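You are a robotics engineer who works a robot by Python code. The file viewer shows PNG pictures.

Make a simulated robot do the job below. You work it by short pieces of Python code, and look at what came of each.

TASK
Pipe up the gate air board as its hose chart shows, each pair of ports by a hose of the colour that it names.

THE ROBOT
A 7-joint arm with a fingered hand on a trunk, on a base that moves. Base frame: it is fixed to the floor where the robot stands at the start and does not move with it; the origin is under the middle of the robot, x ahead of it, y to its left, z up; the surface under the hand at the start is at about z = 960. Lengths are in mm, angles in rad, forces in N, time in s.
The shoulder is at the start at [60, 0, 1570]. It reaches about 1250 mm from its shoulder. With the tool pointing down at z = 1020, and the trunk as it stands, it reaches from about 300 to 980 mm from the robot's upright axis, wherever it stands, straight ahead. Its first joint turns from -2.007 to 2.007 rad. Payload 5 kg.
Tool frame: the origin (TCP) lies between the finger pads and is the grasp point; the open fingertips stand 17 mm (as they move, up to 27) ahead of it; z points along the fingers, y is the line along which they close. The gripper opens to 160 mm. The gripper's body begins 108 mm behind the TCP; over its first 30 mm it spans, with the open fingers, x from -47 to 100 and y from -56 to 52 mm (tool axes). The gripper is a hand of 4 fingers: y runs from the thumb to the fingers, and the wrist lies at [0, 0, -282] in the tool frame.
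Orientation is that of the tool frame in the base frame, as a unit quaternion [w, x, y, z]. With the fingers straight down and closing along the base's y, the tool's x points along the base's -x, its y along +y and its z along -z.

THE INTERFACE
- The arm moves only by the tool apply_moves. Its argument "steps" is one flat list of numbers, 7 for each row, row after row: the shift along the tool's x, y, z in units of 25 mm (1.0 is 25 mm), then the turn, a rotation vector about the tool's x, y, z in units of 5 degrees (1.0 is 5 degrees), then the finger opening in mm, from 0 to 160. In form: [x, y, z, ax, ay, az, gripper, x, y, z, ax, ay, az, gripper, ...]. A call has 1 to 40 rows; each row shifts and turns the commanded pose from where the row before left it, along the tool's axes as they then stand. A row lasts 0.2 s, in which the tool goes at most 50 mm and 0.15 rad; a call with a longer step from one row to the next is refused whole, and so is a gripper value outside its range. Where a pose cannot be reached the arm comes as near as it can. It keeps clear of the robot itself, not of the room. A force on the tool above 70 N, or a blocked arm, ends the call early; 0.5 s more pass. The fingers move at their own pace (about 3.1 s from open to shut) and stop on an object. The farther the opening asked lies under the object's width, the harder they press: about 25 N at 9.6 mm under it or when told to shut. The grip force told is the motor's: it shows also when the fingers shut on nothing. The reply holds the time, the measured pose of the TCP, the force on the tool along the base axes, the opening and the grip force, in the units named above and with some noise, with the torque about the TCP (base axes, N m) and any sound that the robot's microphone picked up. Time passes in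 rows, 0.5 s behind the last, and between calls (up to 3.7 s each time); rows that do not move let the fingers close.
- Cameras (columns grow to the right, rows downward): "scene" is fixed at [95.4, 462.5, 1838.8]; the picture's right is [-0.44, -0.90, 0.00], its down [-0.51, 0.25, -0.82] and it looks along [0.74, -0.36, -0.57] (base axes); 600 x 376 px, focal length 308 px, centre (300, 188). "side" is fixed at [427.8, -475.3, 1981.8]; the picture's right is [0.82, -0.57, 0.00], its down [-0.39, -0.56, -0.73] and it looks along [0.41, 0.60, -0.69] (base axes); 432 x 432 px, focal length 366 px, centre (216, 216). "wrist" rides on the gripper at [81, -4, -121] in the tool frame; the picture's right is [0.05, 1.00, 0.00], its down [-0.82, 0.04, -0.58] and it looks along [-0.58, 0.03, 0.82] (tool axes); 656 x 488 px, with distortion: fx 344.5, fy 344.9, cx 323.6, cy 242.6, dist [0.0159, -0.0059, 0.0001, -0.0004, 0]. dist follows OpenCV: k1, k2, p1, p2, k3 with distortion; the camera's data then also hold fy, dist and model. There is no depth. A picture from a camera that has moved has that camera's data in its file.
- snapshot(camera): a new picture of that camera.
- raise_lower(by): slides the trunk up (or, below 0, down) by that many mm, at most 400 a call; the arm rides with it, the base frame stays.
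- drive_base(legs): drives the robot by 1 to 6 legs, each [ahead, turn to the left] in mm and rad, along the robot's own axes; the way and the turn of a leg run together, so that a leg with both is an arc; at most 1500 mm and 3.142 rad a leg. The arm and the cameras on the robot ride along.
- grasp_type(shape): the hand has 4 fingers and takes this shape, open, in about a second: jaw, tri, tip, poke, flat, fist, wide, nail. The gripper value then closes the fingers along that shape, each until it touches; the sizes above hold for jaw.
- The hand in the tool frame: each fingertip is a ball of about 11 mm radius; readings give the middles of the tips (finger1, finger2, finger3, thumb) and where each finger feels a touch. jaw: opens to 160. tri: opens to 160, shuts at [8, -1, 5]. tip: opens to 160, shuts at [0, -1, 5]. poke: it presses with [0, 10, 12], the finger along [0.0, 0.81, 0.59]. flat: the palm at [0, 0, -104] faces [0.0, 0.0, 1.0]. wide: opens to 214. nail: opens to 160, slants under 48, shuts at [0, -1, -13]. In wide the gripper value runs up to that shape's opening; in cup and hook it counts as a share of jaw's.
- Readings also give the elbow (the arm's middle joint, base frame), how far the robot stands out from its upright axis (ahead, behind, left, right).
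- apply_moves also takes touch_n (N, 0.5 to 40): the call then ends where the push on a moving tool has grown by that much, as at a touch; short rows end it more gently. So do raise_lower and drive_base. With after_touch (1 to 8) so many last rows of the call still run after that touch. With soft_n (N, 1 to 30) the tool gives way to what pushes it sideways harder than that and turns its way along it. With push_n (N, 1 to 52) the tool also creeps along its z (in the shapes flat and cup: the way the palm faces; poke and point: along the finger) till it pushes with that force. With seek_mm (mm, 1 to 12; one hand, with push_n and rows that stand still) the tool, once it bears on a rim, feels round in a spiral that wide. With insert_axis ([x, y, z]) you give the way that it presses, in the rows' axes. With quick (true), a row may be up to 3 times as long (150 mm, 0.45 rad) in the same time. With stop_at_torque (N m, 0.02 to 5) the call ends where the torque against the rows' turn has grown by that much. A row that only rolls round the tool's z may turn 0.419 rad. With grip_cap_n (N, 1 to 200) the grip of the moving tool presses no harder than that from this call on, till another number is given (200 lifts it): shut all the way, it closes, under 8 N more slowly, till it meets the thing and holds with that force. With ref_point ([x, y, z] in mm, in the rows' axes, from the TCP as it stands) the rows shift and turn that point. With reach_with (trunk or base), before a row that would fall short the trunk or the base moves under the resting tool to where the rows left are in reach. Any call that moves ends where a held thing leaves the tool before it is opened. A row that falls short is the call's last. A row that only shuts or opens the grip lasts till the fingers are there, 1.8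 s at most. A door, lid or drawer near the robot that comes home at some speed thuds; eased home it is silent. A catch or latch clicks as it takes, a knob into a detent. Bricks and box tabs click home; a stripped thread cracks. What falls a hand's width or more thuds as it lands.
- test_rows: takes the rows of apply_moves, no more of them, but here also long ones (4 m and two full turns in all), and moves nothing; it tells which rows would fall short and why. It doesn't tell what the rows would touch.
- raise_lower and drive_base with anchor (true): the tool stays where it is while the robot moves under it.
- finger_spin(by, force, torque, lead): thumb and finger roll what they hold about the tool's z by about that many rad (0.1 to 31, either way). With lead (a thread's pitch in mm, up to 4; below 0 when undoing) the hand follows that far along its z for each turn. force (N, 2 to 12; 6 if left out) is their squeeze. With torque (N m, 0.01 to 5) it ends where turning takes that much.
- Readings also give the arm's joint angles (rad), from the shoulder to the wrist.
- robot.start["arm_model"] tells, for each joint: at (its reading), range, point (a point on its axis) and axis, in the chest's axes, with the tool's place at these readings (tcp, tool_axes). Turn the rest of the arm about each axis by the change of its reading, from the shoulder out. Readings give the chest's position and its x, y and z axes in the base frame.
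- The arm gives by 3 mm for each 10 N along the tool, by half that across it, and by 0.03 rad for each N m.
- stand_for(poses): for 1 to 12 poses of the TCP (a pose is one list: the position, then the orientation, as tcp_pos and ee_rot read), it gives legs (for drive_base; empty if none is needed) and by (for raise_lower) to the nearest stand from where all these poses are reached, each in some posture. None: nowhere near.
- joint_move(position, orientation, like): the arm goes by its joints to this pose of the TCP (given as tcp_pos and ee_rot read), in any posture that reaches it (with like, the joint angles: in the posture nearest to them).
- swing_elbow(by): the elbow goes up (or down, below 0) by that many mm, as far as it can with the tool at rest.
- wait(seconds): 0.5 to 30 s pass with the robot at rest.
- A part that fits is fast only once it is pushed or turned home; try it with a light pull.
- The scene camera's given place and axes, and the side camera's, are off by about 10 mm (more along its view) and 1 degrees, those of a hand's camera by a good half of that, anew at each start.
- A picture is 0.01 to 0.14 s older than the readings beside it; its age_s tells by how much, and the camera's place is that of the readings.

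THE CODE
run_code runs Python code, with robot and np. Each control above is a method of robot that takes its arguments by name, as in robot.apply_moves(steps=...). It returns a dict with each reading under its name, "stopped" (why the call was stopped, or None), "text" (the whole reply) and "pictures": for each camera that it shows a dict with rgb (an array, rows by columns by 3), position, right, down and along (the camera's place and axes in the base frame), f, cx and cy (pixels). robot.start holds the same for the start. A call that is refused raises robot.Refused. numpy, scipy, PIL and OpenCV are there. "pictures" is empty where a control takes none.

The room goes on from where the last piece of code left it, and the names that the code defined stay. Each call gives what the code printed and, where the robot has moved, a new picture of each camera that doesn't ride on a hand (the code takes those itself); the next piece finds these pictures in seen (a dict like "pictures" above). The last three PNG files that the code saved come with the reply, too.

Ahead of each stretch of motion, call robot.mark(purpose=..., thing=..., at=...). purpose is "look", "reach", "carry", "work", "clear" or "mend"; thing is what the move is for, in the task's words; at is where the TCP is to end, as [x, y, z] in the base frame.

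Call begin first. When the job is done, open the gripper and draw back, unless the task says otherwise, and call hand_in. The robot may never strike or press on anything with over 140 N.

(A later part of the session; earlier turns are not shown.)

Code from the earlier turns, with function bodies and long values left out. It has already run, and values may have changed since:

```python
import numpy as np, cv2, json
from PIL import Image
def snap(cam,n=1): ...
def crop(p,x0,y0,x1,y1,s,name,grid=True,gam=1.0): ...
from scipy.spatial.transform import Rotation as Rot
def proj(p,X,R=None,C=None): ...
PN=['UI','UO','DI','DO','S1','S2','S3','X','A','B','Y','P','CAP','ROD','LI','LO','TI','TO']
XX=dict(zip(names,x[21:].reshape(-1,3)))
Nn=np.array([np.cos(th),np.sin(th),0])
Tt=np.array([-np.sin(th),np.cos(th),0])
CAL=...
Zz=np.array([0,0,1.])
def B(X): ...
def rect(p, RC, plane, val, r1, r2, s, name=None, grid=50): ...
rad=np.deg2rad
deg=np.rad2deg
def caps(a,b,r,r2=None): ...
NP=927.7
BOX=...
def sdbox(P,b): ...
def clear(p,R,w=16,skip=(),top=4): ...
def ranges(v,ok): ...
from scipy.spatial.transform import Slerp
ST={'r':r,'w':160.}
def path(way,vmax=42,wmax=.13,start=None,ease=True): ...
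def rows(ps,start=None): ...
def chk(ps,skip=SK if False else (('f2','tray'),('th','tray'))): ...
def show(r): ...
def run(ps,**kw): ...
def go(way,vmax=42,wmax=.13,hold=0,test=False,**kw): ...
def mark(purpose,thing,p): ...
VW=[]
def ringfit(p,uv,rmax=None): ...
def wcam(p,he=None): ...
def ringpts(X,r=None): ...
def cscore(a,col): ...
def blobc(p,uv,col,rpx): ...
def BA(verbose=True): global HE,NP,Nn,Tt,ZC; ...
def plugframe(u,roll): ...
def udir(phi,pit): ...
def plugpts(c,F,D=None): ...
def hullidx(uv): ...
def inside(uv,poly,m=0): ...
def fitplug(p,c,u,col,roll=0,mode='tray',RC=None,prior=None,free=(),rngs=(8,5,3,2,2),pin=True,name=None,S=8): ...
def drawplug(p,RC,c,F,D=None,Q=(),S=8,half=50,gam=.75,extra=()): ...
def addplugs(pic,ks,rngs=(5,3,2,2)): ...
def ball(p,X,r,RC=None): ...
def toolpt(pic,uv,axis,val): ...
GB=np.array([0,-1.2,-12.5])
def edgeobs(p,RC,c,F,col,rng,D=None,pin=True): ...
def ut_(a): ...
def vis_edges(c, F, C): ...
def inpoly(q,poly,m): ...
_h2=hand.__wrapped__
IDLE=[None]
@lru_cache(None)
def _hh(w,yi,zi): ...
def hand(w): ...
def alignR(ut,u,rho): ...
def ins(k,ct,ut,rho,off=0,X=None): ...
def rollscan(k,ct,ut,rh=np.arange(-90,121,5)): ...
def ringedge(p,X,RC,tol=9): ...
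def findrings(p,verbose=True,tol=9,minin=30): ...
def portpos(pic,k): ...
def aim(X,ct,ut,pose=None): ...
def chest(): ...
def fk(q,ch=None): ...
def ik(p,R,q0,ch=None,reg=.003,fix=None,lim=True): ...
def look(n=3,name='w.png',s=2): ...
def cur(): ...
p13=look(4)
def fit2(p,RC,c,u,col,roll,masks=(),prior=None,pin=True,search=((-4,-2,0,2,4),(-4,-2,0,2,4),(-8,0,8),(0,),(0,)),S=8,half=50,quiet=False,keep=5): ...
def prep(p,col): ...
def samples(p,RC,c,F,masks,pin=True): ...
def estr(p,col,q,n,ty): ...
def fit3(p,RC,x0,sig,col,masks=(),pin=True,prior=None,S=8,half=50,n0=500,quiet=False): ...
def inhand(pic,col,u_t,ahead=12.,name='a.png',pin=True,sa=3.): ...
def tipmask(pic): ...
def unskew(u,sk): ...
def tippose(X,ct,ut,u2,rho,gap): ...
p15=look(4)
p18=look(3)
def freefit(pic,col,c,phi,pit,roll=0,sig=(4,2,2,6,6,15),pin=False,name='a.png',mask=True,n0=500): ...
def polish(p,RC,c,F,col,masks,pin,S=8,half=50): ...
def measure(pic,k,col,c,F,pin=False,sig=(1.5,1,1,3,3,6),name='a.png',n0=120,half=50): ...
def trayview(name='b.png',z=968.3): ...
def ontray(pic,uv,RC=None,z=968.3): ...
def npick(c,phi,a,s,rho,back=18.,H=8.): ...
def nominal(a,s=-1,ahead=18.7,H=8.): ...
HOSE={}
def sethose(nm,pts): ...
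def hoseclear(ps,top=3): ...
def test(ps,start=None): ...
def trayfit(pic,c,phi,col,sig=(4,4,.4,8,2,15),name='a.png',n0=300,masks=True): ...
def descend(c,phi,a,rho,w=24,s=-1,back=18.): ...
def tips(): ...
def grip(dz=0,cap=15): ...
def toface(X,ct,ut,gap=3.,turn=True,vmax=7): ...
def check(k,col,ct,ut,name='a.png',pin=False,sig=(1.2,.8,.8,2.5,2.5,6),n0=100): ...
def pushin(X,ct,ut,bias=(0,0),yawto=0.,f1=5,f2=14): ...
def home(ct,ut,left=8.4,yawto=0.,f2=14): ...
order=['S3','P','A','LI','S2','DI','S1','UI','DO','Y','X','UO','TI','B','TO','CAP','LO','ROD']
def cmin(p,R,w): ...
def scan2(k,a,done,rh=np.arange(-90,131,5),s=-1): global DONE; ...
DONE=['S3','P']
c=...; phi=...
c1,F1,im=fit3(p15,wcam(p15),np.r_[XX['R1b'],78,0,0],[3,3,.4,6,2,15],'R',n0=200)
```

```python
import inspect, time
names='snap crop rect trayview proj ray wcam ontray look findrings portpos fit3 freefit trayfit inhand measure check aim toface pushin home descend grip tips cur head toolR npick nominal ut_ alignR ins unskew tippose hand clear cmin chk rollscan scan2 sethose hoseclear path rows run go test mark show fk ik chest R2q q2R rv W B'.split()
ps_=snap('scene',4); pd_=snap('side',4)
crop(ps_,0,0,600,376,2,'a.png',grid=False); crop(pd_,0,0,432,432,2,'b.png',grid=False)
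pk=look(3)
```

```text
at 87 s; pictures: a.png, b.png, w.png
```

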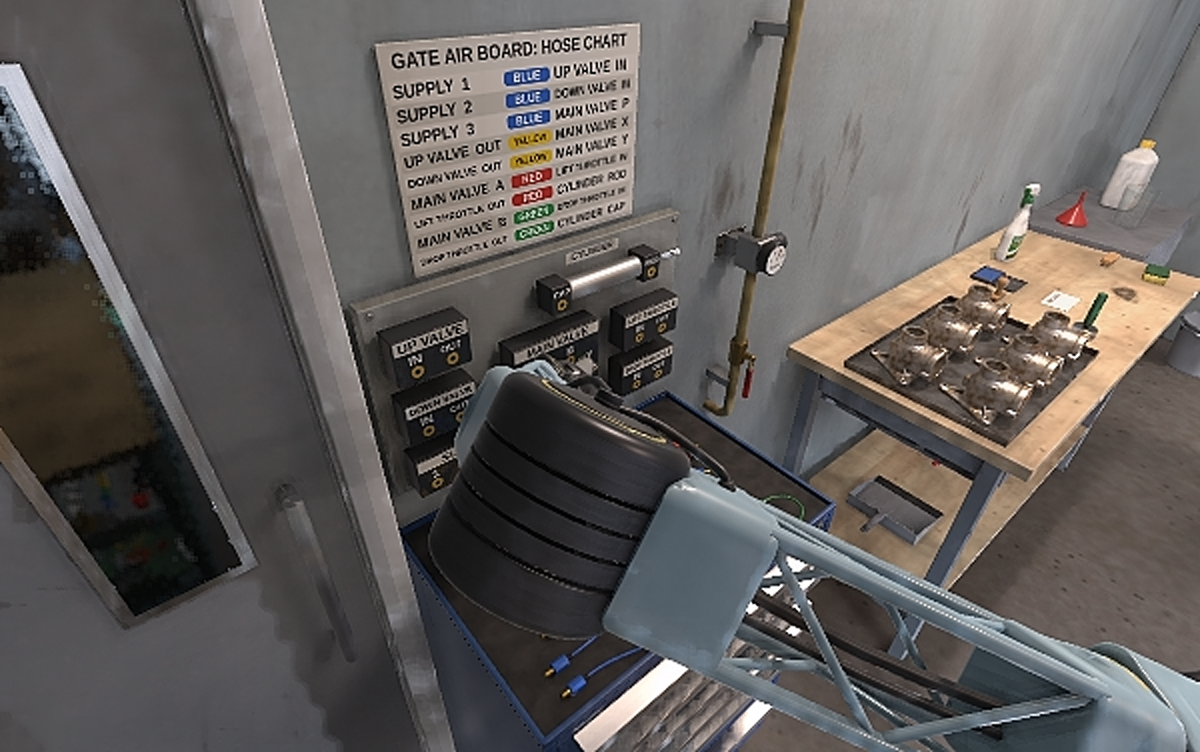

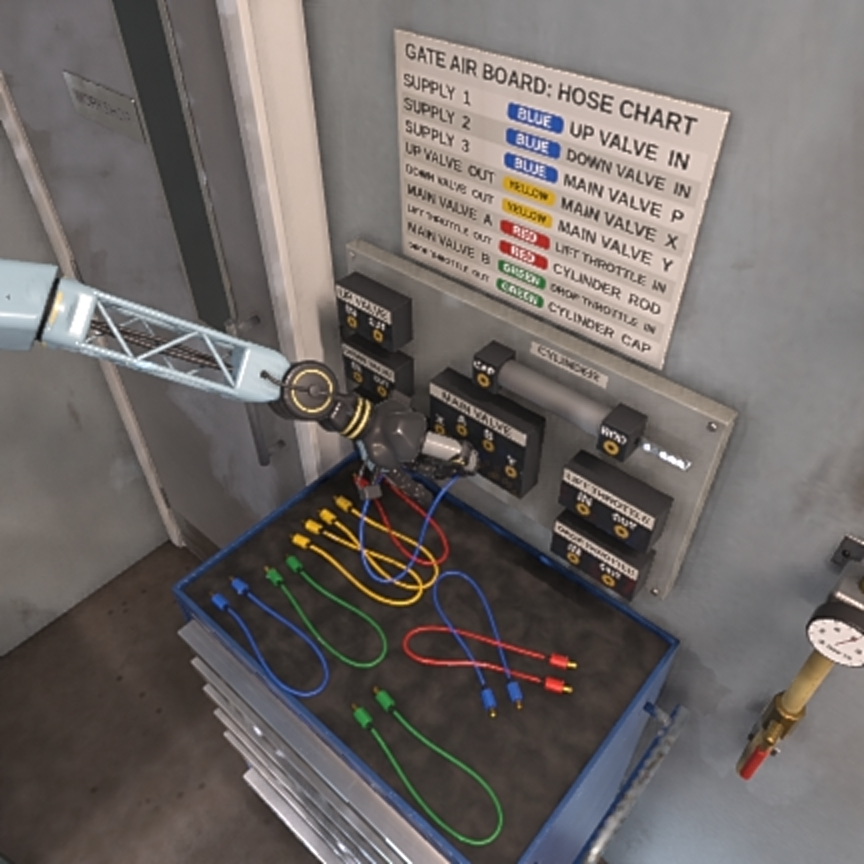

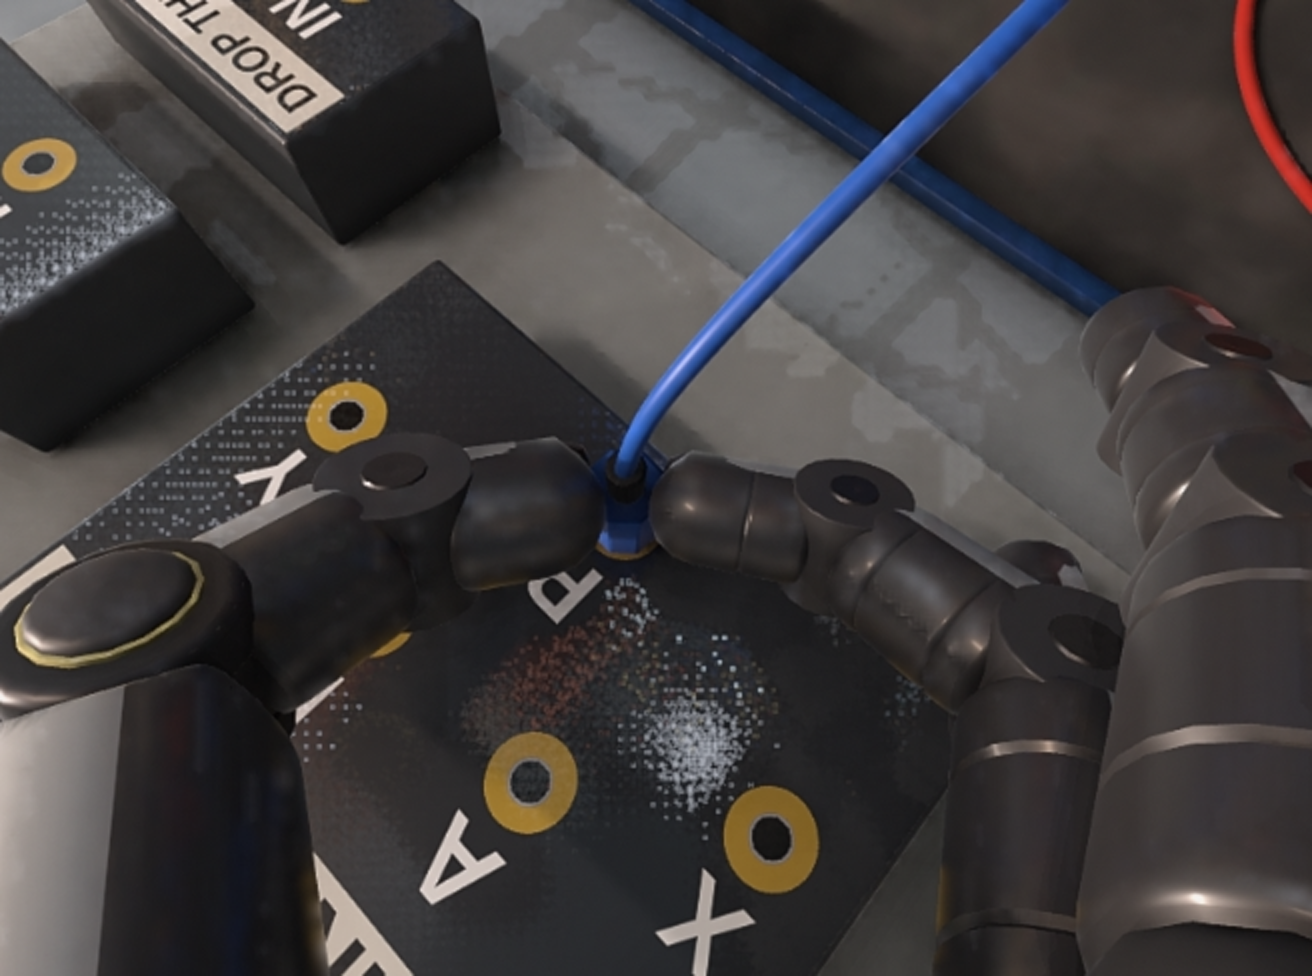

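```python
p0=robot.start['pictures']['side']
a=rect(p0,CAL['side'],'z',962.5,(-470,250),(520,1010),1.6); b=rect(snap('side',8),CAL['side'],'z',962.5,(-470,250),(520,1010),1.6)
Image.fromarray(a).save('a.png'); Image.fromarray(b).save('b.png')
crop(snap('side',8),150,210,270,320,8,'c.png')
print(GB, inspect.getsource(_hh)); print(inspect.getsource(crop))
for n in 'head toolR'.split(): pass
print([k for k in ST], len(VW))
```

```text
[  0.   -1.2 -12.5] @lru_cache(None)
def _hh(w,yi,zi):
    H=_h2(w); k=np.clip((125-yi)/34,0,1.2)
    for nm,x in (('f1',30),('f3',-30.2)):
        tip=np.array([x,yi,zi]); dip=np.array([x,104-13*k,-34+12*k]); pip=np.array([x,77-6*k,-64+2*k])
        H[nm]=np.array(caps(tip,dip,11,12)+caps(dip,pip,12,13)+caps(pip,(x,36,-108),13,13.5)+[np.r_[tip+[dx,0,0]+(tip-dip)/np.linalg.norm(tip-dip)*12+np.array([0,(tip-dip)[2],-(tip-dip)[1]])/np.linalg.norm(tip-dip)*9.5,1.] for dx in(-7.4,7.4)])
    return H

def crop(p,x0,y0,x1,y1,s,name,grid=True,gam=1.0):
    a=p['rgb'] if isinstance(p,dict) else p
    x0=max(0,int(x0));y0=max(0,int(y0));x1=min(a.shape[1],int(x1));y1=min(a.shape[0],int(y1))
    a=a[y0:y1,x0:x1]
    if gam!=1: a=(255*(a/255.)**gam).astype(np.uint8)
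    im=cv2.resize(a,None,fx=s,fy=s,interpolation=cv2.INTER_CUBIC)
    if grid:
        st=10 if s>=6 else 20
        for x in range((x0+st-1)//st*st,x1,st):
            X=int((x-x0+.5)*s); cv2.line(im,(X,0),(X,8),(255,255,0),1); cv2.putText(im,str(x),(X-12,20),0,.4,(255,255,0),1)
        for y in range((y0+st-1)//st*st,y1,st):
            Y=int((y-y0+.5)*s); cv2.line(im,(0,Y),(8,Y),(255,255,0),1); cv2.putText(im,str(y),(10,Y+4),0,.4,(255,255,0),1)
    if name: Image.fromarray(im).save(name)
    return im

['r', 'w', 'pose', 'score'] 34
at 87 s; pictures: a.png, b.png, c.png
```

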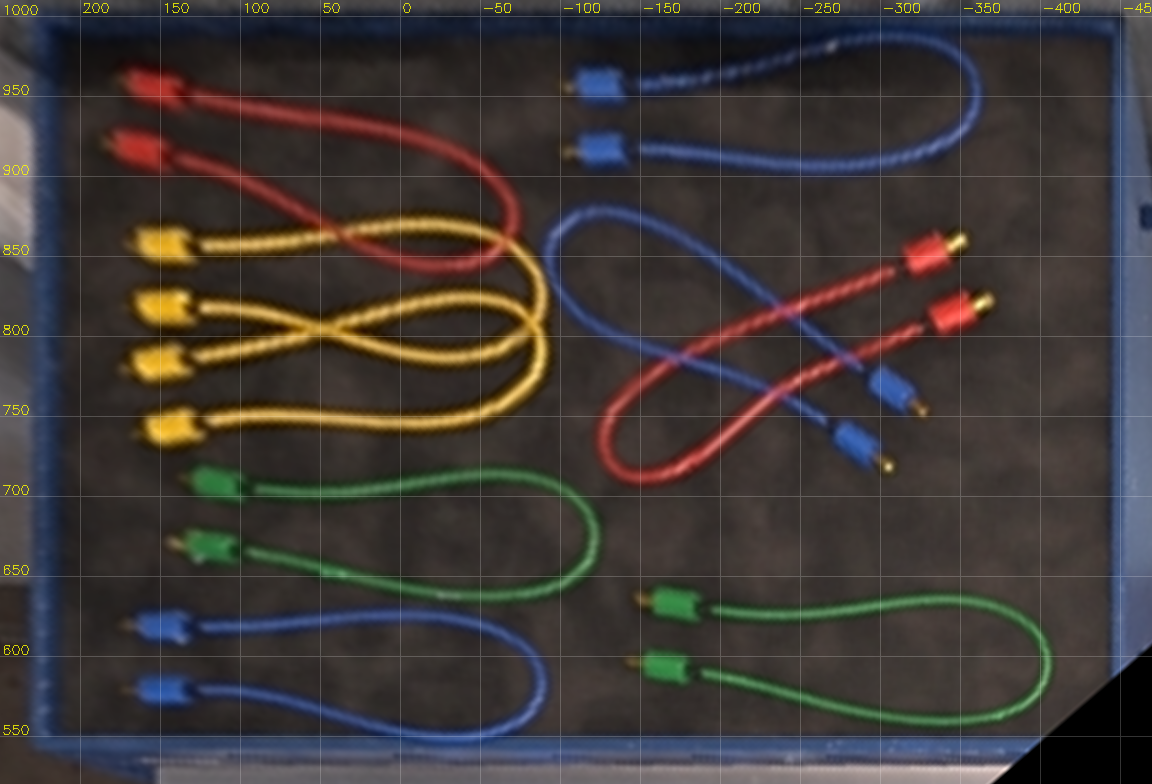

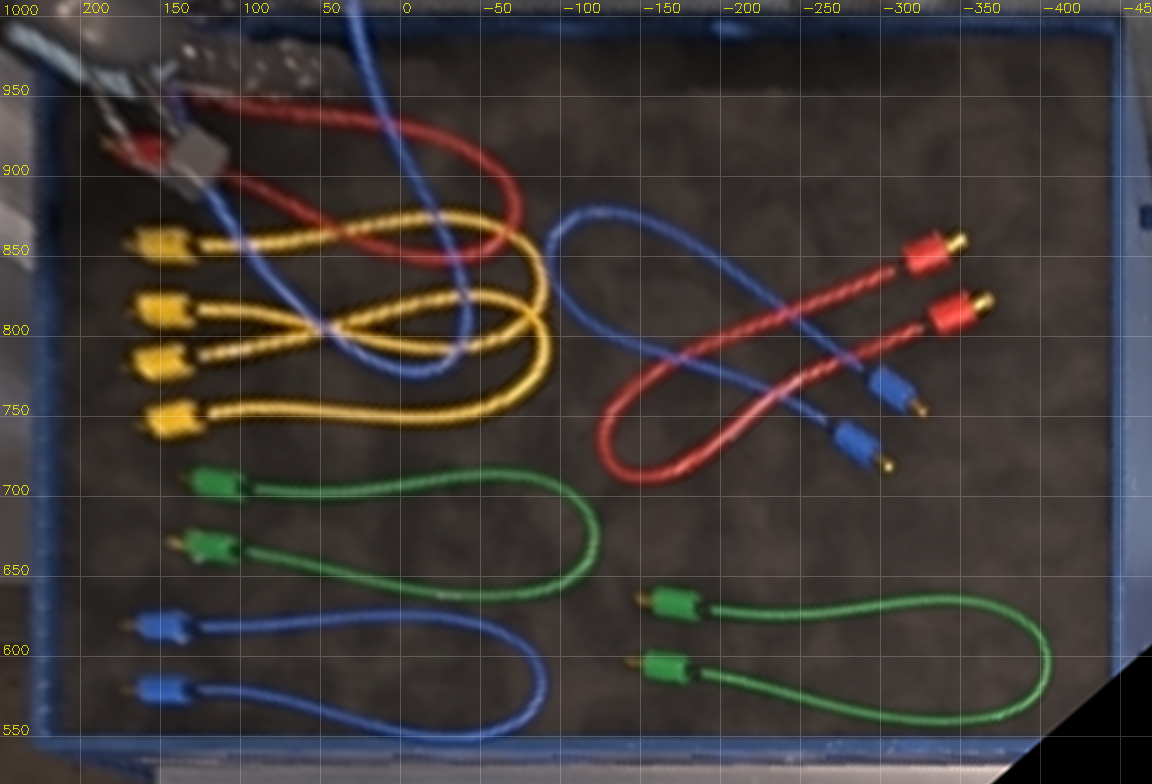

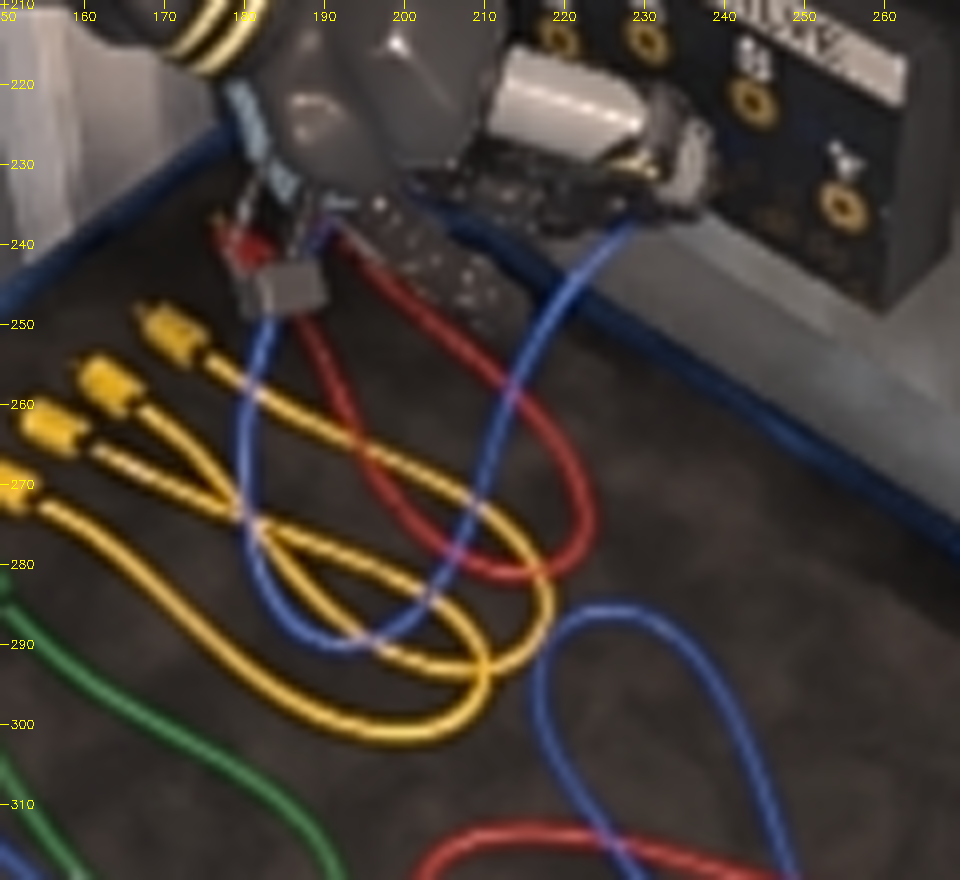

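```python
from scipy.interpolate import CubicSpline
TR={'B2':[(640,85),(700,80),(780,60),(850,42),(900,37),(950,52),(977,95),(955,140),(900,160),(830,166),(750,160),(700,153),(640,149)],
'R1':[(190,96),(260,112),(340,123),(420,138),(480,165),(513,215),(490,255),(440,267),(390,257),(340,236),(280,202),(230,175),(180,159)],
'Y1':[(203,245),(280,243),(350,231),(420,223),(490,232),(530,260),(543,300),(520,338),(460,358),(400,350),(325,330),(260,312),(203,307)],
'Y2':[(195,357),(260,346),(325,330),(400,308),(470,297),(520,310),(542,355),(520,395),(460,419),(400,423),(320,417),(260,416),(208,420)],
'G1':[(255,489),(330,492),(400,485),(480,474),(550,483),(585,508),(594,545),(570,580),(500,597),(420,591),(340,574),(250,552)],
'B1':[(203,627),(280,625),(350,618),(420,615),(490,627),(530,655),(541,690),(515,725),(460,738),(400,731),(320,710),(260,695),(203,690)],
'G2':[(712,610),(790,615),(860,608),(940,599),(1000,608),(1040,640),(1045,675),(1010,710),(940,722),(860,711),(780,692),(702,673)],
'R2':[(893,271),(830,296),(760,325),(690,358),(630,395),(603,435),(615,468),(650,477),(700,455),(750,415),(800,380),(860,354),(922,328)],
'B3':[(862,367),(810,325),(750,282),(690,240),(630,213),(585,212),(553,240),(555,285),(600,328),(680,360),(760,388),(826,421)]}
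NS=26
def restshape(h,first):
    P=np.array([(1010-r/1.6-2,250-c/1.6-2) for c,r in TR[h]]); 
    if first=='b': P=P[::-1]
    L=np.r_[0,np.cumsum(np.linalg.norm(np.diff(P,axis=0),axis=1))]; D=CubicSpline(L,P,bc_type='natural')(np.linspace(0,L[-1],600))
    L=np.r_[0,np.cumsum(np.linalg.norm(np.diff(D,axis=0),axis=1))]; s=np.linspace(0,L[-1],NS+1); P=np.c_[np.interp(s,L,D[:,0]),np.interp(s,L,D[:,1])]
    d=np.diff(P,axis=0); th=np.unwrap(np.arctan2(d[:,1],d[:,0])); th=np.r_[th[0],th,th[-1]]
    l=np.r_[20,np.full(NS,L[-1]/NS),20]   # plug centre .. plug centre
    x0=np.r_[P[0]-20*np.array([np.cos(th[0]),np.sin(th[0])]),968.2]
    return dict(x0=x0,R=Rot.from_euler('z',th[:,None]).as_matrix(),l=l,Q=Rot.from_euler('z',np.diff(th)[:,None]).as_matrix())
def skew_(v):
    S=np.zeros(v.shape+(3,)); S[...,0,1]=-v[...,2];S[...,0,2]=v[...,1];S[...,1,0]=v[...,2];S[...,1,2]=-v[...,0];S[...,2,0]=-v[...,1];S[...,2,1]=v[...,0]; return S
def nodes(m): return m['x0']+np.vstack([np.zeros(3),np.cumsum(m['R'][:,:,0]*m['l'][:,None],0)])
RP=dict(Lg=100.,mp=250.,mu=.7,tw=.8)
def relax(m,end=None,it=40,anch=None):
    # board coordinates; hose weight 1 per mm; EI=Lg^3; segment 0 is held; end=(centre,frame) holds the far plug
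    n=len(m['l']); l=m['l']; k=RP['Lg']**3/l[1]; wt=np.r_[0,0,np.full(n-2,l[1]),RP['mp']]; zf=np.r_[968.2,968.2,np.full(n-3,962.3),968.2,968.2]
    Kd=np.array([RP['tw'],1,1])*k; tri=np.tril(np.ones((n+1,n)),-1)
    for _ in range(it):
        R=m['R']; X=nodes(m); J=(-skew_(R[:,:,0]*l[:,None]))[None]*tri[:,:,None,None]; J=J.transpose(0,2,1,3).reshape(n+1,3,3*n)
        r=Rot.from_matrix(np.einsum('nji,njk->nik',R[:-1]@m['Q'],R[1:])).as_rotvec(); g=np.zeros((n,3)); H=np.zeros((n,3,n,3))
        tq=np.einsum('nij,nj->ni',R[1:],r*Kd); g[1:]+=tq; g[:-1]-=tq; Kw=np.einsum('nij,j,nkj->nik',R[1:],Kd,R[1:]); i=np.arange(n-1)
        H[i,:,i,:]+=Kw; H[i+1,:,i+1,:]+=Kw; H[i,:,i+1,:]-=Kw; H[i+1,:,i,:]-=Kw
        F=np.zeros((n+1,3)); K=np.zeros((n+1,3)); F[:,2]=wt; kc=np.maximum(wt,l[1])*1.5
        pen=(zf-X[:,2]); Nf=kc*np.logaddexp(0,pen*1.5)/1.5; F[:,2]-=Nf; K[:,2]=kc/(1+np.exp(np.clip(-pen*1.5,-50,50)))+kc*.02*(pen>-15)
        for ax,lim,sg in((0,980,1),(1,205,1),(1,-430,-1)):
            pe=np.maximum((X[:,ax]-lim)*sg,0); F[:,ax]+=sg*kc*pe*.5; K[:,ax]+=kc*.5*(pe>0)
        if anch is not None:
            d=(X-anch)[:,:2]; kk=RP['mu']*np.minimum(Nf,wt*1.5+30)/np.sqrt((d**2).sum(1)+.3**2); F[:,:2]+=kk[:,None]*d; K[:,:2]+=kk[:,None]
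        if end is not None:
            F[-1]+=(X[-1]-end[0])*2000; K[-1]+=2000; g[-1]+=Rot.from_matrix(R[-1]@end[1].T).as_rotvec()*k*50; H[n-1,:,n-1,:]+=np.eye(3)*k*50
        elif pen[-1]>-1.5:  # a lying plug keeps level
            e=R[-1][:,0]; ax=np.cross(e,[0,0,1.]); g[-1]+=ax*e[2]*RP['mp']*40; H[n-1,:,n-1,:]+=np.outer(ax,ax)*RP['mp']*40
        Jf=J.reshape(-1,3*n); g=g.ravel()+Jf.T@F.ravel(); H=H.reshape(3*n,3*n)+Jf.T@(Jf*K.ravel()[:,None])
        Ten=np.linalg.norm(np.cumsum(F[::-1],0)[::-1][1:],axis=1); H+=np.diag(np.repeat(np.minimum(Ten,3000)*l*.7+k*.003,3))
        d=np.zeros(3*n); d[3:]=-np.linalg.solve(H[3:,3:],g[3:]); d=d.reshape(n,3); mx=np.abs(d).max(); d*=min(1,.25/mx)
        m['R']=Rot.from_rotvec(d).as_matrix()@R
        if mx<3e-4: break
    return m
def pframe(rho,phi=0):  # frame of a plug (x along the hose, away from the pin), rolled by rho (top leans right)
    return Rot.from_euler('z',rad(phi)).as_matrix()@Rot.from_euler('x',rad(rho)).as_matrix()@np.diag([-1.,-1,1])
def loop(h,first,k1,r1,k2,r2):
    m=restshape(h,first); A=B(XX[k1])-[12,0,0]; E=B(XX[k2])-[12,0,0]
    T=pframe(0)@m['R'][0].T; m['R']=T@m['R']; m['x0']=A; e0=nodes(m)[-1]; F1=Rot.from_matrix(m['R'][-1]); F2=Rot.from_euler('x',rad(r2))
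    for s in np.linspace(0,1,7)[1:]:
        m['R'][0]=pframe(r1*s); relax(m,(e0+(E-e0)*s,Slerp([0,1],Rot.concatenate([F1,F2]))(s).as_matrix()),8)
    return relax(m,(E,F2.as_matrix()),60)
print({h:round(restshape(h,'a')['l'][1:-1].sum()) for h in TR})
pd_=snap('side',8)
obs=np.array([(228,238),(221,245),(214.5,255),(210.5,267),(207,278),(203,285),(197,289.5),(191,290),(185,286),(181.3,277),(180,267),(181,257),(183,250)])
def toW(P): return P[:,:1]*Nn+P[:,1:2]*Tt+P[:,2:]*Zz
def dist2(uv,obs):
    s=np.linspace(0,len(uv)-1,400); U=CubicSpline(np.arange(len(uv)),uv)(s); return np.linalg.norm(obs[:,None]-U[None],axis=2).min(1)
t0=time.time()
for Lg in(50,65,80,100,130):
    RP['Lg']=Lg
    for r1 in(-40,0,40,80):
        m=loop('B2','b','S3',r1,'P',-48); X=nodes(m); print(Lg,r1,dist2(proj(pd_,toW(X),*CAL['side']),obs).mean().round(2),'nmin',X[:,0].min().round(),'zmin',X[:,2].min().round(),end=' | ')
    print()
print(time.time()-t0)
```

```text
{'B2': 464, 'R1': 466, 'Y1': 472, 'Y2': 470, 'G1': 470, 'B1': 463, 'G2': 466, 'R2': 455, 'B3': 452}
50 -40 10.76 nmin 843.0 zmin 959.0 | 50 0 10.37 nmin 841.0 zmin 960.0 | 50 40 10.13 nmin 840.0 zmin 960.0 | 50 80 9.99 nmin 839.0 zmin 960.0 | 
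65 -40 9.42 nmin 830.0 zmin 961.0 | 65 0 8.92 nmin 831.0 zmin 960.0 | 65 40 8.56 nmin 830.0 zmin 960.0 | 65 80 8.32 nmin 829.0 zmin 960.0 | 
80 -40 7.99 nmin 813.0 zmin 967.0 | 80 0 7.52 nmin 815.0 zmin 967.0 | 80 40 7.15 nmin 814.0 zmin 967.0 | 80 80 6.9 nmin 813.0 zmin 967.0 | 
100 -40 4.8 nmin 771.0 zmin 992.0 | 100 0 4.27 nmin 772.0 zmin 992.0 | 100 40 3.9 nmin 772.0 zmin 992.0 | 100 80 3.72 nmin 771.0 zmin 993.0 | 
130 -40 2.37 nmin 724.0 zmin 1036.0 | 130 0 1.96 nmin 724.0 zmin 1039.0 | 130 40 1.82 nmin 724.0 zmin 1042.0 | 130 80 1.77 nmin 723.0 zmin 1044.0 | 
3.4910244941711426
at 87 s; pictures: none, as the robot has not moved
```

```python
best=[]
for Lg in(110,115,120,125,130,140):
    RP['Lg']=Lg
    for r1 in(-80,-40,0,40,80,120):
        m=loop('B2','b','S3',r1,'P',-48); X=nodes(m); e=dist2(proj(pd_,toW(X),*CAL['side']),obs).mean(); best.append((e,Lg,r1,X))
best.sort(key=lambda x:x[0]); print([(round(b[0],2),b[1],b[2]) for b in best[:8]])
X=best[0][3]; print(X[::2].round())
im=crop(pd_,150,210,270,320,8,None)
uv=(proj(pd_,toW(X),*CAL['side'])-[150,210]+.5)*8
cv2.polylines(im,[uv.astype(np.int32)],False,(255,255,255),1); Image.fromarray(im).save('a.png')
pk=VW[-1]; im=crop(pk,0,0,656,488,1.5,None,grid=False); RC=wcam(pk); ok=((toW(X)-RC[1])@RC[0][:,2])>20
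ok[:15]=False
cv2.polylines(im,[(proj(pk,toW(X[ok]),*RC)*1.5).astype(np.int32)],False,(255,255,255),1); Image.fromarray(im).save('b.png')
```

```text
[(np.float64(1.41), 120, 40), (np.float64(1.47), 125, 80), (np.float64(1.49), 125, 40), (np.float64(1.49), 120, 80), (np.float64(1.54), 125, 120), (np.float64(1.66), 125, 0), (np.float64(1.68), 130, 120), (np.float64(1.74), 120, 120)]
[[ 915.   47. 1104.]
 [ 878.   45. 1102.]
 [ 844.   39. 1092.]
 [ 812.   29. 1078.]
 [ 785.   13. 1061.]
 [ 762.   -8. 1044.]
 [ 742.  -33. 1028.]
 [ 737.  -67. 1027.]
 [ 751.  -91. 1049.]
 [ 772.  -98. 1077.]
 [ 794.  -96. 1105.]
 [ 819.  -94. 1131.]
 [ 847.  -92. 1153.]
 [ 878.  -92. 1170.]
 [ 915.  -93. 1175.]]
at 87 s; pictures: a.png, b.png
```

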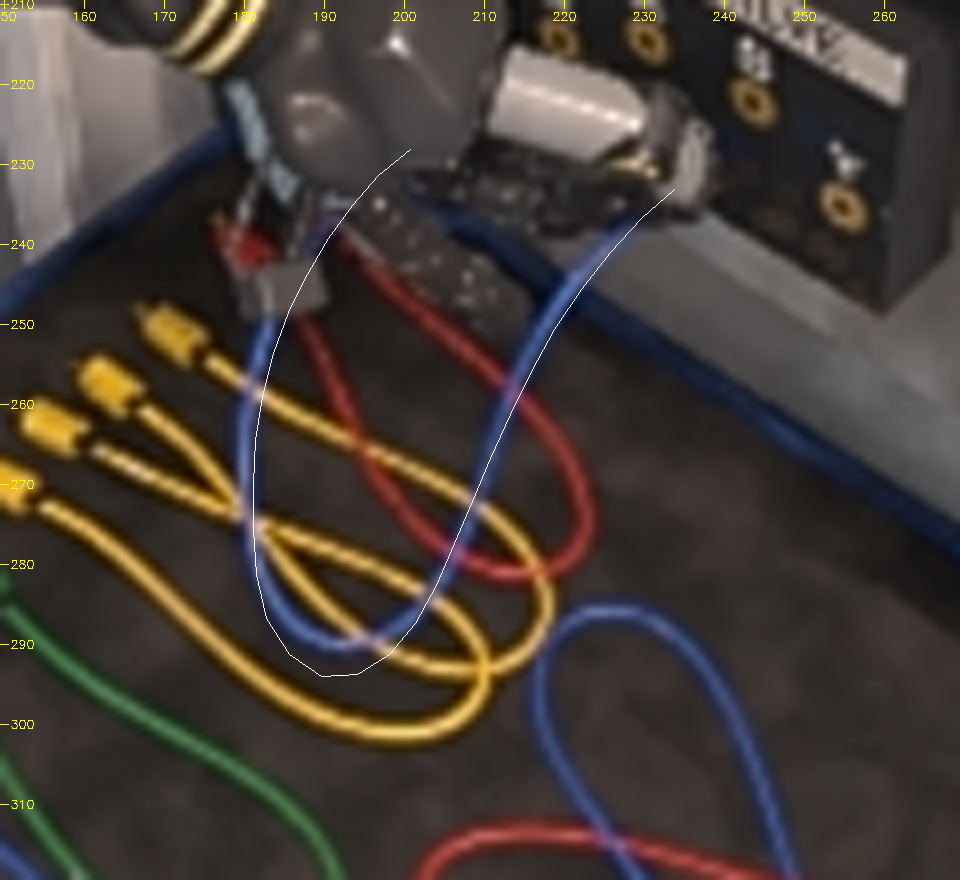

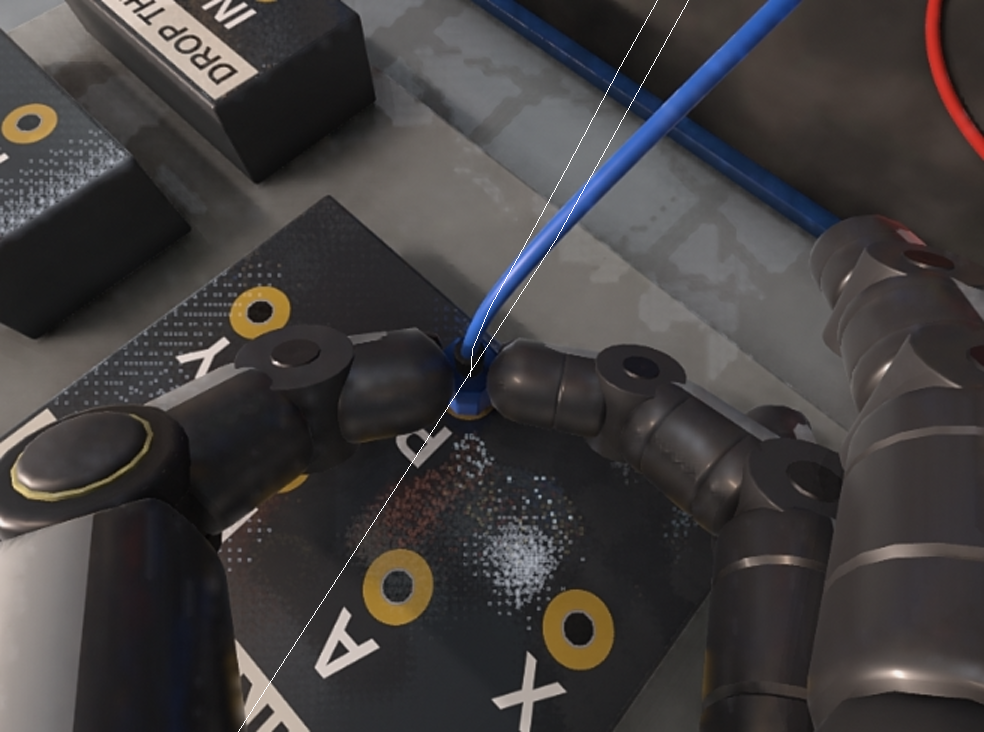

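```python
print(B(c).round(1),phi); print(HOSE['B2'][::6].round())
for i,v in enumerate(VW):
    p,R=v['tcp']; print(i,B(p).round(),'z',B(R[:,2]).round(2),'y',B(R[:,1]).round(2))
print({k:v.shape for k,v in hand(16).items()}); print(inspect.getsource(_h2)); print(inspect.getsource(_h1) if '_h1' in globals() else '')
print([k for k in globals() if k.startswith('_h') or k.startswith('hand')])
```

```text
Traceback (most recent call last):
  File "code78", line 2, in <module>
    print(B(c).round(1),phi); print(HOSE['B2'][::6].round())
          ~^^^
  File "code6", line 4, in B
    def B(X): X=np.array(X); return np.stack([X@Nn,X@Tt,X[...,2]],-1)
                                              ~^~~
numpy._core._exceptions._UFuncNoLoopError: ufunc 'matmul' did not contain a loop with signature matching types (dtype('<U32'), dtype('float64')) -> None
at 87 s; pictures: none, as the robot has not moved
```

```python
print(HOSE['B2'][::6].round())
for i,v in enumerate(VW):
    p,R=v['tcp']; print(i,B(p).round(),'z',B(R[:,2]).round(2),'y',B(R[:,1]).round(2))
print({k:v.shape for k,v in hand(16).items()}); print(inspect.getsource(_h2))
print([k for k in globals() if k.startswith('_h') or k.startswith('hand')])
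```

```text
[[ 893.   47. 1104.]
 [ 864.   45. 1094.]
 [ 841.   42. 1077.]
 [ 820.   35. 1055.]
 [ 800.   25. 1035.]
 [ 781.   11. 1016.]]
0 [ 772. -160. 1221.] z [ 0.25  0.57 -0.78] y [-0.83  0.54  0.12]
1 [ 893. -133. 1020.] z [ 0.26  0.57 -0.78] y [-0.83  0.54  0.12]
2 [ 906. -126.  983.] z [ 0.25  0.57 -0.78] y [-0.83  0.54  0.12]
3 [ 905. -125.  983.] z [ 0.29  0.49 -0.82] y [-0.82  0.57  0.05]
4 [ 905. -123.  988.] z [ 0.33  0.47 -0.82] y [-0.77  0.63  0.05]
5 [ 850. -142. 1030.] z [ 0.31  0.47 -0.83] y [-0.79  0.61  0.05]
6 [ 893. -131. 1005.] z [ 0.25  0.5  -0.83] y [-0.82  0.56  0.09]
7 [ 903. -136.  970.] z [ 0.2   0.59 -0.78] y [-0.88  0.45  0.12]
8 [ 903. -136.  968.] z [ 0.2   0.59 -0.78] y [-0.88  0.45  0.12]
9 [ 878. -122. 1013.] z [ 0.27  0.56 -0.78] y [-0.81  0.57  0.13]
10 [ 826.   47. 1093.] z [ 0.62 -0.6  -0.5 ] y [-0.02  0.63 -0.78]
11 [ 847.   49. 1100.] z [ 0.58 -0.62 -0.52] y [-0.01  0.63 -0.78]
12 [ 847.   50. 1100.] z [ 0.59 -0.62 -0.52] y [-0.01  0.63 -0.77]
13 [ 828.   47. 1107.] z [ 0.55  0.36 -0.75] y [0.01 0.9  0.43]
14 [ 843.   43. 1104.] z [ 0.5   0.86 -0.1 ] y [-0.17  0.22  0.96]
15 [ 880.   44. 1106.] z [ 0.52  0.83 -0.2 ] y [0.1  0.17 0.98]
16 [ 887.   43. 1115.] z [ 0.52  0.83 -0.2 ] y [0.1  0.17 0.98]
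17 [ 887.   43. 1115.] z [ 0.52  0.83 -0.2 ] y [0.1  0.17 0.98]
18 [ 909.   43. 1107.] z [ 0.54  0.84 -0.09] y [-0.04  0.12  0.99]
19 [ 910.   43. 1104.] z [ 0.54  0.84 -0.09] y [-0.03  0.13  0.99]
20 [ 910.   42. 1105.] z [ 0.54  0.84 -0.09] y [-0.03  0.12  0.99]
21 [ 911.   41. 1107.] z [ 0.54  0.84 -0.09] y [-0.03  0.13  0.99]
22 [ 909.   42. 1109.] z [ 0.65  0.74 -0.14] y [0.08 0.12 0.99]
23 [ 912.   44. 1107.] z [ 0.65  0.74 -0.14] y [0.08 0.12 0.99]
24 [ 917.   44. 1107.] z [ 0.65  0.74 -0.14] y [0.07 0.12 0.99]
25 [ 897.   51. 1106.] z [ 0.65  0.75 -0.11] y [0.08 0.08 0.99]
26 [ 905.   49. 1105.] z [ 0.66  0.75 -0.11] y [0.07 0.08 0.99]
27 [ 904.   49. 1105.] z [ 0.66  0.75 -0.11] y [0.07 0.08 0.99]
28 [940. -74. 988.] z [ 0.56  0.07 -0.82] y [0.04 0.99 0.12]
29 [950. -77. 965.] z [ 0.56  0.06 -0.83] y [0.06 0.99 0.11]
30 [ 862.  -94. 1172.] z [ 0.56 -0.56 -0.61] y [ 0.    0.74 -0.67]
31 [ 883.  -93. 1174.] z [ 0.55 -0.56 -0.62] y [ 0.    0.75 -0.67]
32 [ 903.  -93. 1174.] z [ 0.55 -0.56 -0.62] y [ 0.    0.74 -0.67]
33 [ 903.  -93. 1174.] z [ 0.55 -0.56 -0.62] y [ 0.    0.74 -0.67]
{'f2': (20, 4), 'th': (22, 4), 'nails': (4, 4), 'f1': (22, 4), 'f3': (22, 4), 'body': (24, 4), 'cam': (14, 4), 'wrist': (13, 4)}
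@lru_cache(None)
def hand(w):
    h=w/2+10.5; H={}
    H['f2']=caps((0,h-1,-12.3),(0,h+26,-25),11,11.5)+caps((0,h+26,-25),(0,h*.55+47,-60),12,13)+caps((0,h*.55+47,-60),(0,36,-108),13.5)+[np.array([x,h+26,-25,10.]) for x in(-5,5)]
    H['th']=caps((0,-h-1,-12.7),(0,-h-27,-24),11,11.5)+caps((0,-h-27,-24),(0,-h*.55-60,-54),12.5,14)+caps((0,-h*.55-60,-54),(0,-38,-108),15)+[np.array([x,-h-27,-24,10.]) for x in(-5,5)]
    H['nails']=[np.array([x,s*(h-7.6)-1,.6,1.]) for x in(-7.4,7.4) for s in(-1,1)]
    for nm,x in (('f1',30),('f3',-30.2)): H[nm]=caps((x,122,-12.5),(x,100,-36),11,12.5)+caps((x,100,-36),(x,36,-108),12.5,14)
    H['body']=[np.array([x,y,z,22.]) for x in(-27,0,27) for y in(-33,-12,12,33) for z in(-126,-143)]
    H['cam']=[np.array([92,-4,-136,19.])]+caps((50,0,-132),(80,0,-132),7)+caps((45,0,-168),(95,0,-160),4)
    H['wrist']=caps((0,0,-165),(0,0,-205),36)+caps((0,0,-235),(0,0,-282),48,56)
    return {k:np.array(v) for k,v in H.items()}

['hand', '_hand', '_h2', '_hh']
at 87 s; pictures: none, as the robot has not moved
```

```python
RP['Lg']=125
def drag(m,way,step=14,it=7):
    # way: list of (centre ntz, frame of the plug)
    for c1,F1 in way:
        c0=m['x0'].copy(); F0=m['R'][0].copy(); c1=np.array(c1,float); n=int(max(np.linalg.norm(c1-c0)/step,Rot.from_matrix(F0.T@F1).magnitude()/.12))+1
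        S=Slerp([0,1],Rot.from_matrix([F0,F1]))
        for s in np.linspace(0,1,n+1)[1:]:
            an=nodes(m); m['x0']=c0+(c1-c0)*s; m['R'][0]=S(s).as_matrix(); 
            relax(m,None,it,an)
    for _ in range(2): relax(m,None,15,nodes(m))
    return m
def far(m):
    X=nodes(m); e=m['R'][-1][:,0]; return X[-1].round(),round(deg(np.arctan2(e[1],e[0]))),round(deg(np.arcsin(e[2])))
t0=time.time()
for mp in(100,250,500):
  for mu in(.4,.9):
    RP.update(mp=mp,mu=mu); m=restshape('B2','b')
    drag(m,[((885,-112,1005),pframe(0,65)),((845,47,1093),pframe(-55)),((845,47,1104),pframe(-25)),((860,45,1104),pframe(75)),((915,47,1104),pframe(75))])
    print(mp,mu,far(m),round(time.time()-t0,1))
```

```text
100 0.4 (array([907., -89., 968.]), -33, -2) 1.8
100 0.9 (array([ 952., -106.,  968.]), -21, -1) 2.4
250 0.4 (array([ 929., -109.,  968.]), -31, -2) 3.0
250 0.9 (array([ 955., -124.,  968.]), -25, -1) 3.7
500 0.4 (array([ 948., -126.,  968.]), -31, -2) 4.3
500 0.9 (array([ 953., -130.,  968.]), -27, -1) 4.8
at 87 s; pictures: none, as the robot has not moved
```

```python
RP.update(mp=130,mu=.7)
PAIRS={'SU':('S1','UI'),'SD':('S2','DI'),'DY':('DO','Y'),'UX':('UO','X'),'AL':('A','LI'),'LR':('LO','ROD'),'BT':('B','TI'),'TC':('TO','CAP')}
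def dens(X,n=80): return CubicSpline(np.arange(len(X)),X)(np.linspace(0,len(X)-1,n))
LOOP={k:dens(nodes(loop('R2','b',a_,20,b_,20))) for k,(a_,b_) in PAIRS.items()}
LOOP['SP']=dens(nodes(loop('R2','b','S3',70,'P',-48))); HOSE.clear(); HOSE['SP']=LOOP['SP']
for k,v in LOOP.items(): print(k,v[::8].round().astype(int).tolist())
def hp(p,R,w,idle=None):
    IDLE[0]=idle; H=hand(w); IDLE[0]=None
    S=np.vstack(list(H.values())); nm=np.concatenate([[k]*len(v) for k,v in H.items()]); return B(S[:,:3]@R.T+p),S[:,3],nm
def dists(p,R,w,idle=None):
    P,r,nm=hp(p,R,w,idle); o={}; own=np.isin(nm,('nails','f2','th'))
    d=np.min([sdbox(P,b)-r for b in BOX.values()],0); o['hard']=np.where(own&(d>-1),9,d).min()
    for k in PN:
        n,t,z=B(XX[k]); o[k]=(sdbox(P,(NP-32,NP,t-7.5,t+7.5,z-7.5,z+7.5))-r).min()
    for k,L in LOOP.items(): o['~'+k]=(np.linalg.norm(P[:,None]-L[None,3:-3],axis=2)-r[:,None]).min()-2
    return o
RH=np.arange(-130,131,5); TAB={}
t0=time.time()
for s in(-1,1):
  for a in((42,48,56) if s<0 else (28,36,44)):
    c_t,u_t=nominal(a,s,19.5,8 if a>50 else 6)
    for k in PN:
        if k in DONE: continue
        for ro in RH:
            R=alignR(u_t,Nn,ro); d=dists(XX[k]-Nn*12-R@c_t,R,10)
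            a1=dists(XX[k]-Nn*(24+9)-R@(c_t-u_t*12),R,10); a2=dists(XX[k]-Nn*(24+5)-R@(c_t-u_t*12),R,4,(124,-15))
            TAB[s,a,k,ro]=(d,{j:min(a1[j],a2[j]) for j in a1})
print(time.time()-t0)
```

```text
SU [[915, 157, 1104], [864, 156, 1110], [818, 154, 1130], [776, 141, 1153], [734, 131, 1176], [709, 151, 1209], [746, 164, 1235], [788, 161, 1261], [828, 157, 1291], [870, 154, 1317]]
SD [[915, 102, 1104], [863, 104, 1103], [815, 116, 1102], [767, 126, 1096], [721, 143, 1092], [705, 182, 1108], [744, 185, 1135], [785, 172, 1160], [826, 162, 1186], [870, 156, 1208]]
DY [[915, 98, 1214], [866, 87, 1207], [834, 56, 1187], [819, 19, 1157], [804, -11, 1122], [763, -29, 1117], [774, -51, 1156], [804, -86, 1174], [833, -123, 1188], [871, -153, 1200]]
UX [[915, 98, 1324], [864, 96, 1315], [823, 89, 1290], [786, 72, 1261], [746, 59, 1236], [724, 88, 1212], [768, 89, 1210], [802, 52, 1209], [832, 13, 1207], [870, -18, 1205]]
AL [[915, -68, 1230], [866, -78, 1222], [832, -104, 1197], [815, -137, 1164], [798, -163, 1126], [756, -170, 1120], [766, -184, 1162], [798, -215, 1183], [831, -249, 1198], [870, -276, 1210]]
LR [[915, -343, 1213], [863, -341, 1214], [814, -333, 1217], [765, -328, 1220], [717, -317, 1225], [700, -281, 1246], [740, -276, 1270], [783, -288, 1292], [825, -296, 1317], [870, -302, 1338]]
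BT [[915, -118, 1229], [865, -122, 1220], [825, -134, 1193], [791, -157, 1165], [754, -175, 1138], [736, -152, 1107], [780, -159, 1102], [809, -199, 1105], [835, -241, 1104], [871, -275, 1103]]
TC [[915, -343, 1103], [866, -331, 1109], [837, -296, 1128], [810, -260, 1149], [780, -224, 1165], [766, -184, 1187], [792, -164, 1223], [817, -147, 1262], [840, -127, 1301], [872, -109, 1334]]
SP [[915, 47, 1104], [864, 39, 1100], [824, 13, 1088], [796, -23, 1068], [764, -55, 1049], [723, -52, 1062], [751, -40, 1095], [791, -56, 1121], [829, -75, 1146], [870, -90, 1169]]
145.00497937202454
at 87 s; pictures: none, as the robot has not moved
```

```python
KEYS=[(s,a,ro,md) for s in(-1,1) for a in((42,48,56) if s<0 else (28,36,44)) for ro in RH for md in(0,1)]
FN=list(TAB[-1,56,'A',0][0].keys())
ARR={k:np.array([[TAB[s,a,k,ro][md][f] for f in FN] for s,a,ro,md in KEYS]) for k in PN if k not in DONE}
KA=np.array(KEYS,float)
def inscost(k,plugs,loops,top=1,only=None):
    A=ARR[k]; hard=A[:,[FN.index(j) for j in ['hard']+list(plugs)]].min(1); L=A[:,[FN.index('~'+j) for j in loops]]
    c=np.where(hard<1,30,np.maximum(0,7-hard)*.25)+(np.clip(12-L,0,None)/10).sum(1)+KA[:,3]*.8+(KA[:,0]>0)*1.5+(KA[:,0]<0)*(56-KA[:,1])/25+np.maximum(0,np.abs(KA[:,2])-60)/50+np.abs(KA[:,2])/300
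    if only is not None: c=c+100*(~only)
    i=np.argsort(c)[:top]; return [(round(c[j],1),k)+tuple(int(x) for x in KEYS[j])+(round(hard[j]),round(L[j].min())) for j in i]
from functools import lru_cache
FIRST={'SU':[0],'SD':[0,1],'DY':[0,1],'UX':[1],'AL':[0,1],'LR':[0],'BT':[0,1],'TC':[0]}
@lru_cache(None)
def stepc(done,h):
    pl=['S3','P']+[x for j in done for x in PAIRS[j]]; lo=['SP']+list(done); o=[]
    for f in FIRST[h]:
        k1,k2=PAIRS[h][f],PAIRS[h][1-f]; a_=inscost(k1,pl,lo)[0]; b_=inscost(k2,pl+[k1],lo)[0]; o.append((a_[0]+b_[0],a_,b_))
    return min(o)
@lru_cache(None)
def dp(done):
    rest=[h for h in PAIRS if h not in done]
    if not rest: return 0,()
    o=[]
    for h in rest:
        s=stepc(done,h); r=dp(tuple(sorted(done+(h,)))); o.append((s[0]+r[0],((h,)+s[1:],)+r[1]))
    return min(o)
for h in PAIRS:
    s=stepc((),h); r=dp((h,)); print(h,round(s[0]+r[0],1),[x[0] for x in r[1]])
for x in dp(())[1]: print(x[0],[(float(y[0]),)+y[1:] for y in x[1:]])
```

```text
SU 14.9 ['BT', 'DY', 'SD', 'UX', 'AL', 'TC', 'LR']
SD 10.7 ['BT', 'DY', 'SU', 'UX', 'AL', 'TC', 'LR']
DY 10.8 ['SD', 'SU', 'UX', 'BT', 'AL', 'TC', 'LR']
UX 14.1 ['BT', 'DY', 'AL', 'SD', 'SU', 'TC', 'LR']
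AL 14.6 ['SD', 'DY', 'SU', 'UX', 'BT', 'TC', 'LR']
LR 11.7 ['SD', 'DY', 'SU', 'UX', 'BT', 'AL', 'TC']
BT 10.7 ['SD', 'DY', 'SU', 'UX', 'AL', 'TC', 'LR']
TC 13.4 ['SD', 'DY', 'SU', 'UX', 'BT', 'AL', 'LR']
BT [(0.0, 'TI', -1, 56, 0, 0, 9, 92), (0.7, 'B', -1, 48, 50, 0, 6, 46)]
SD [(0.1, 'S2', -1, 56, -35, 0, 8, 34), (1.6, 'DI', 1, 28, 35, 0, 7, 130)]
DY [(1.2, 'DO', -1, 48, 40, 0, 4, 36), (1.7, 'Y', -1, 48, 105, 0, 7, 17)]
SU [(1.6, 'S1', -1, 48, -105, 0, 8, 11), (0.3, 'UI', -1, 56, 65, 0, 9, 53)]
UX [(1.5, 'X', -1, 42, 35, 0, 7, 7), (0.2, 'UO', -1, 56, 45, 0, 7, 40)]
AL [(0.1, 'LI', -1, 56, 35, 0, 9, 43), (0.2, 'A', -1, 56, -15, 0, 9, 11)]
TC [(1.2, 'TO', -1, 48, 40, 0, 4, 16), (0.0, 'CAP', -1, 56, 0, 0, 9, 91)]
LR [(0.2, 'LO', -1, 56, 45, 0, 7, 44), (0.1, 'ROD', -1, 56, 25, 0, 9, 83)]
at 87 s; pictures: none, as the robot has not moved
```

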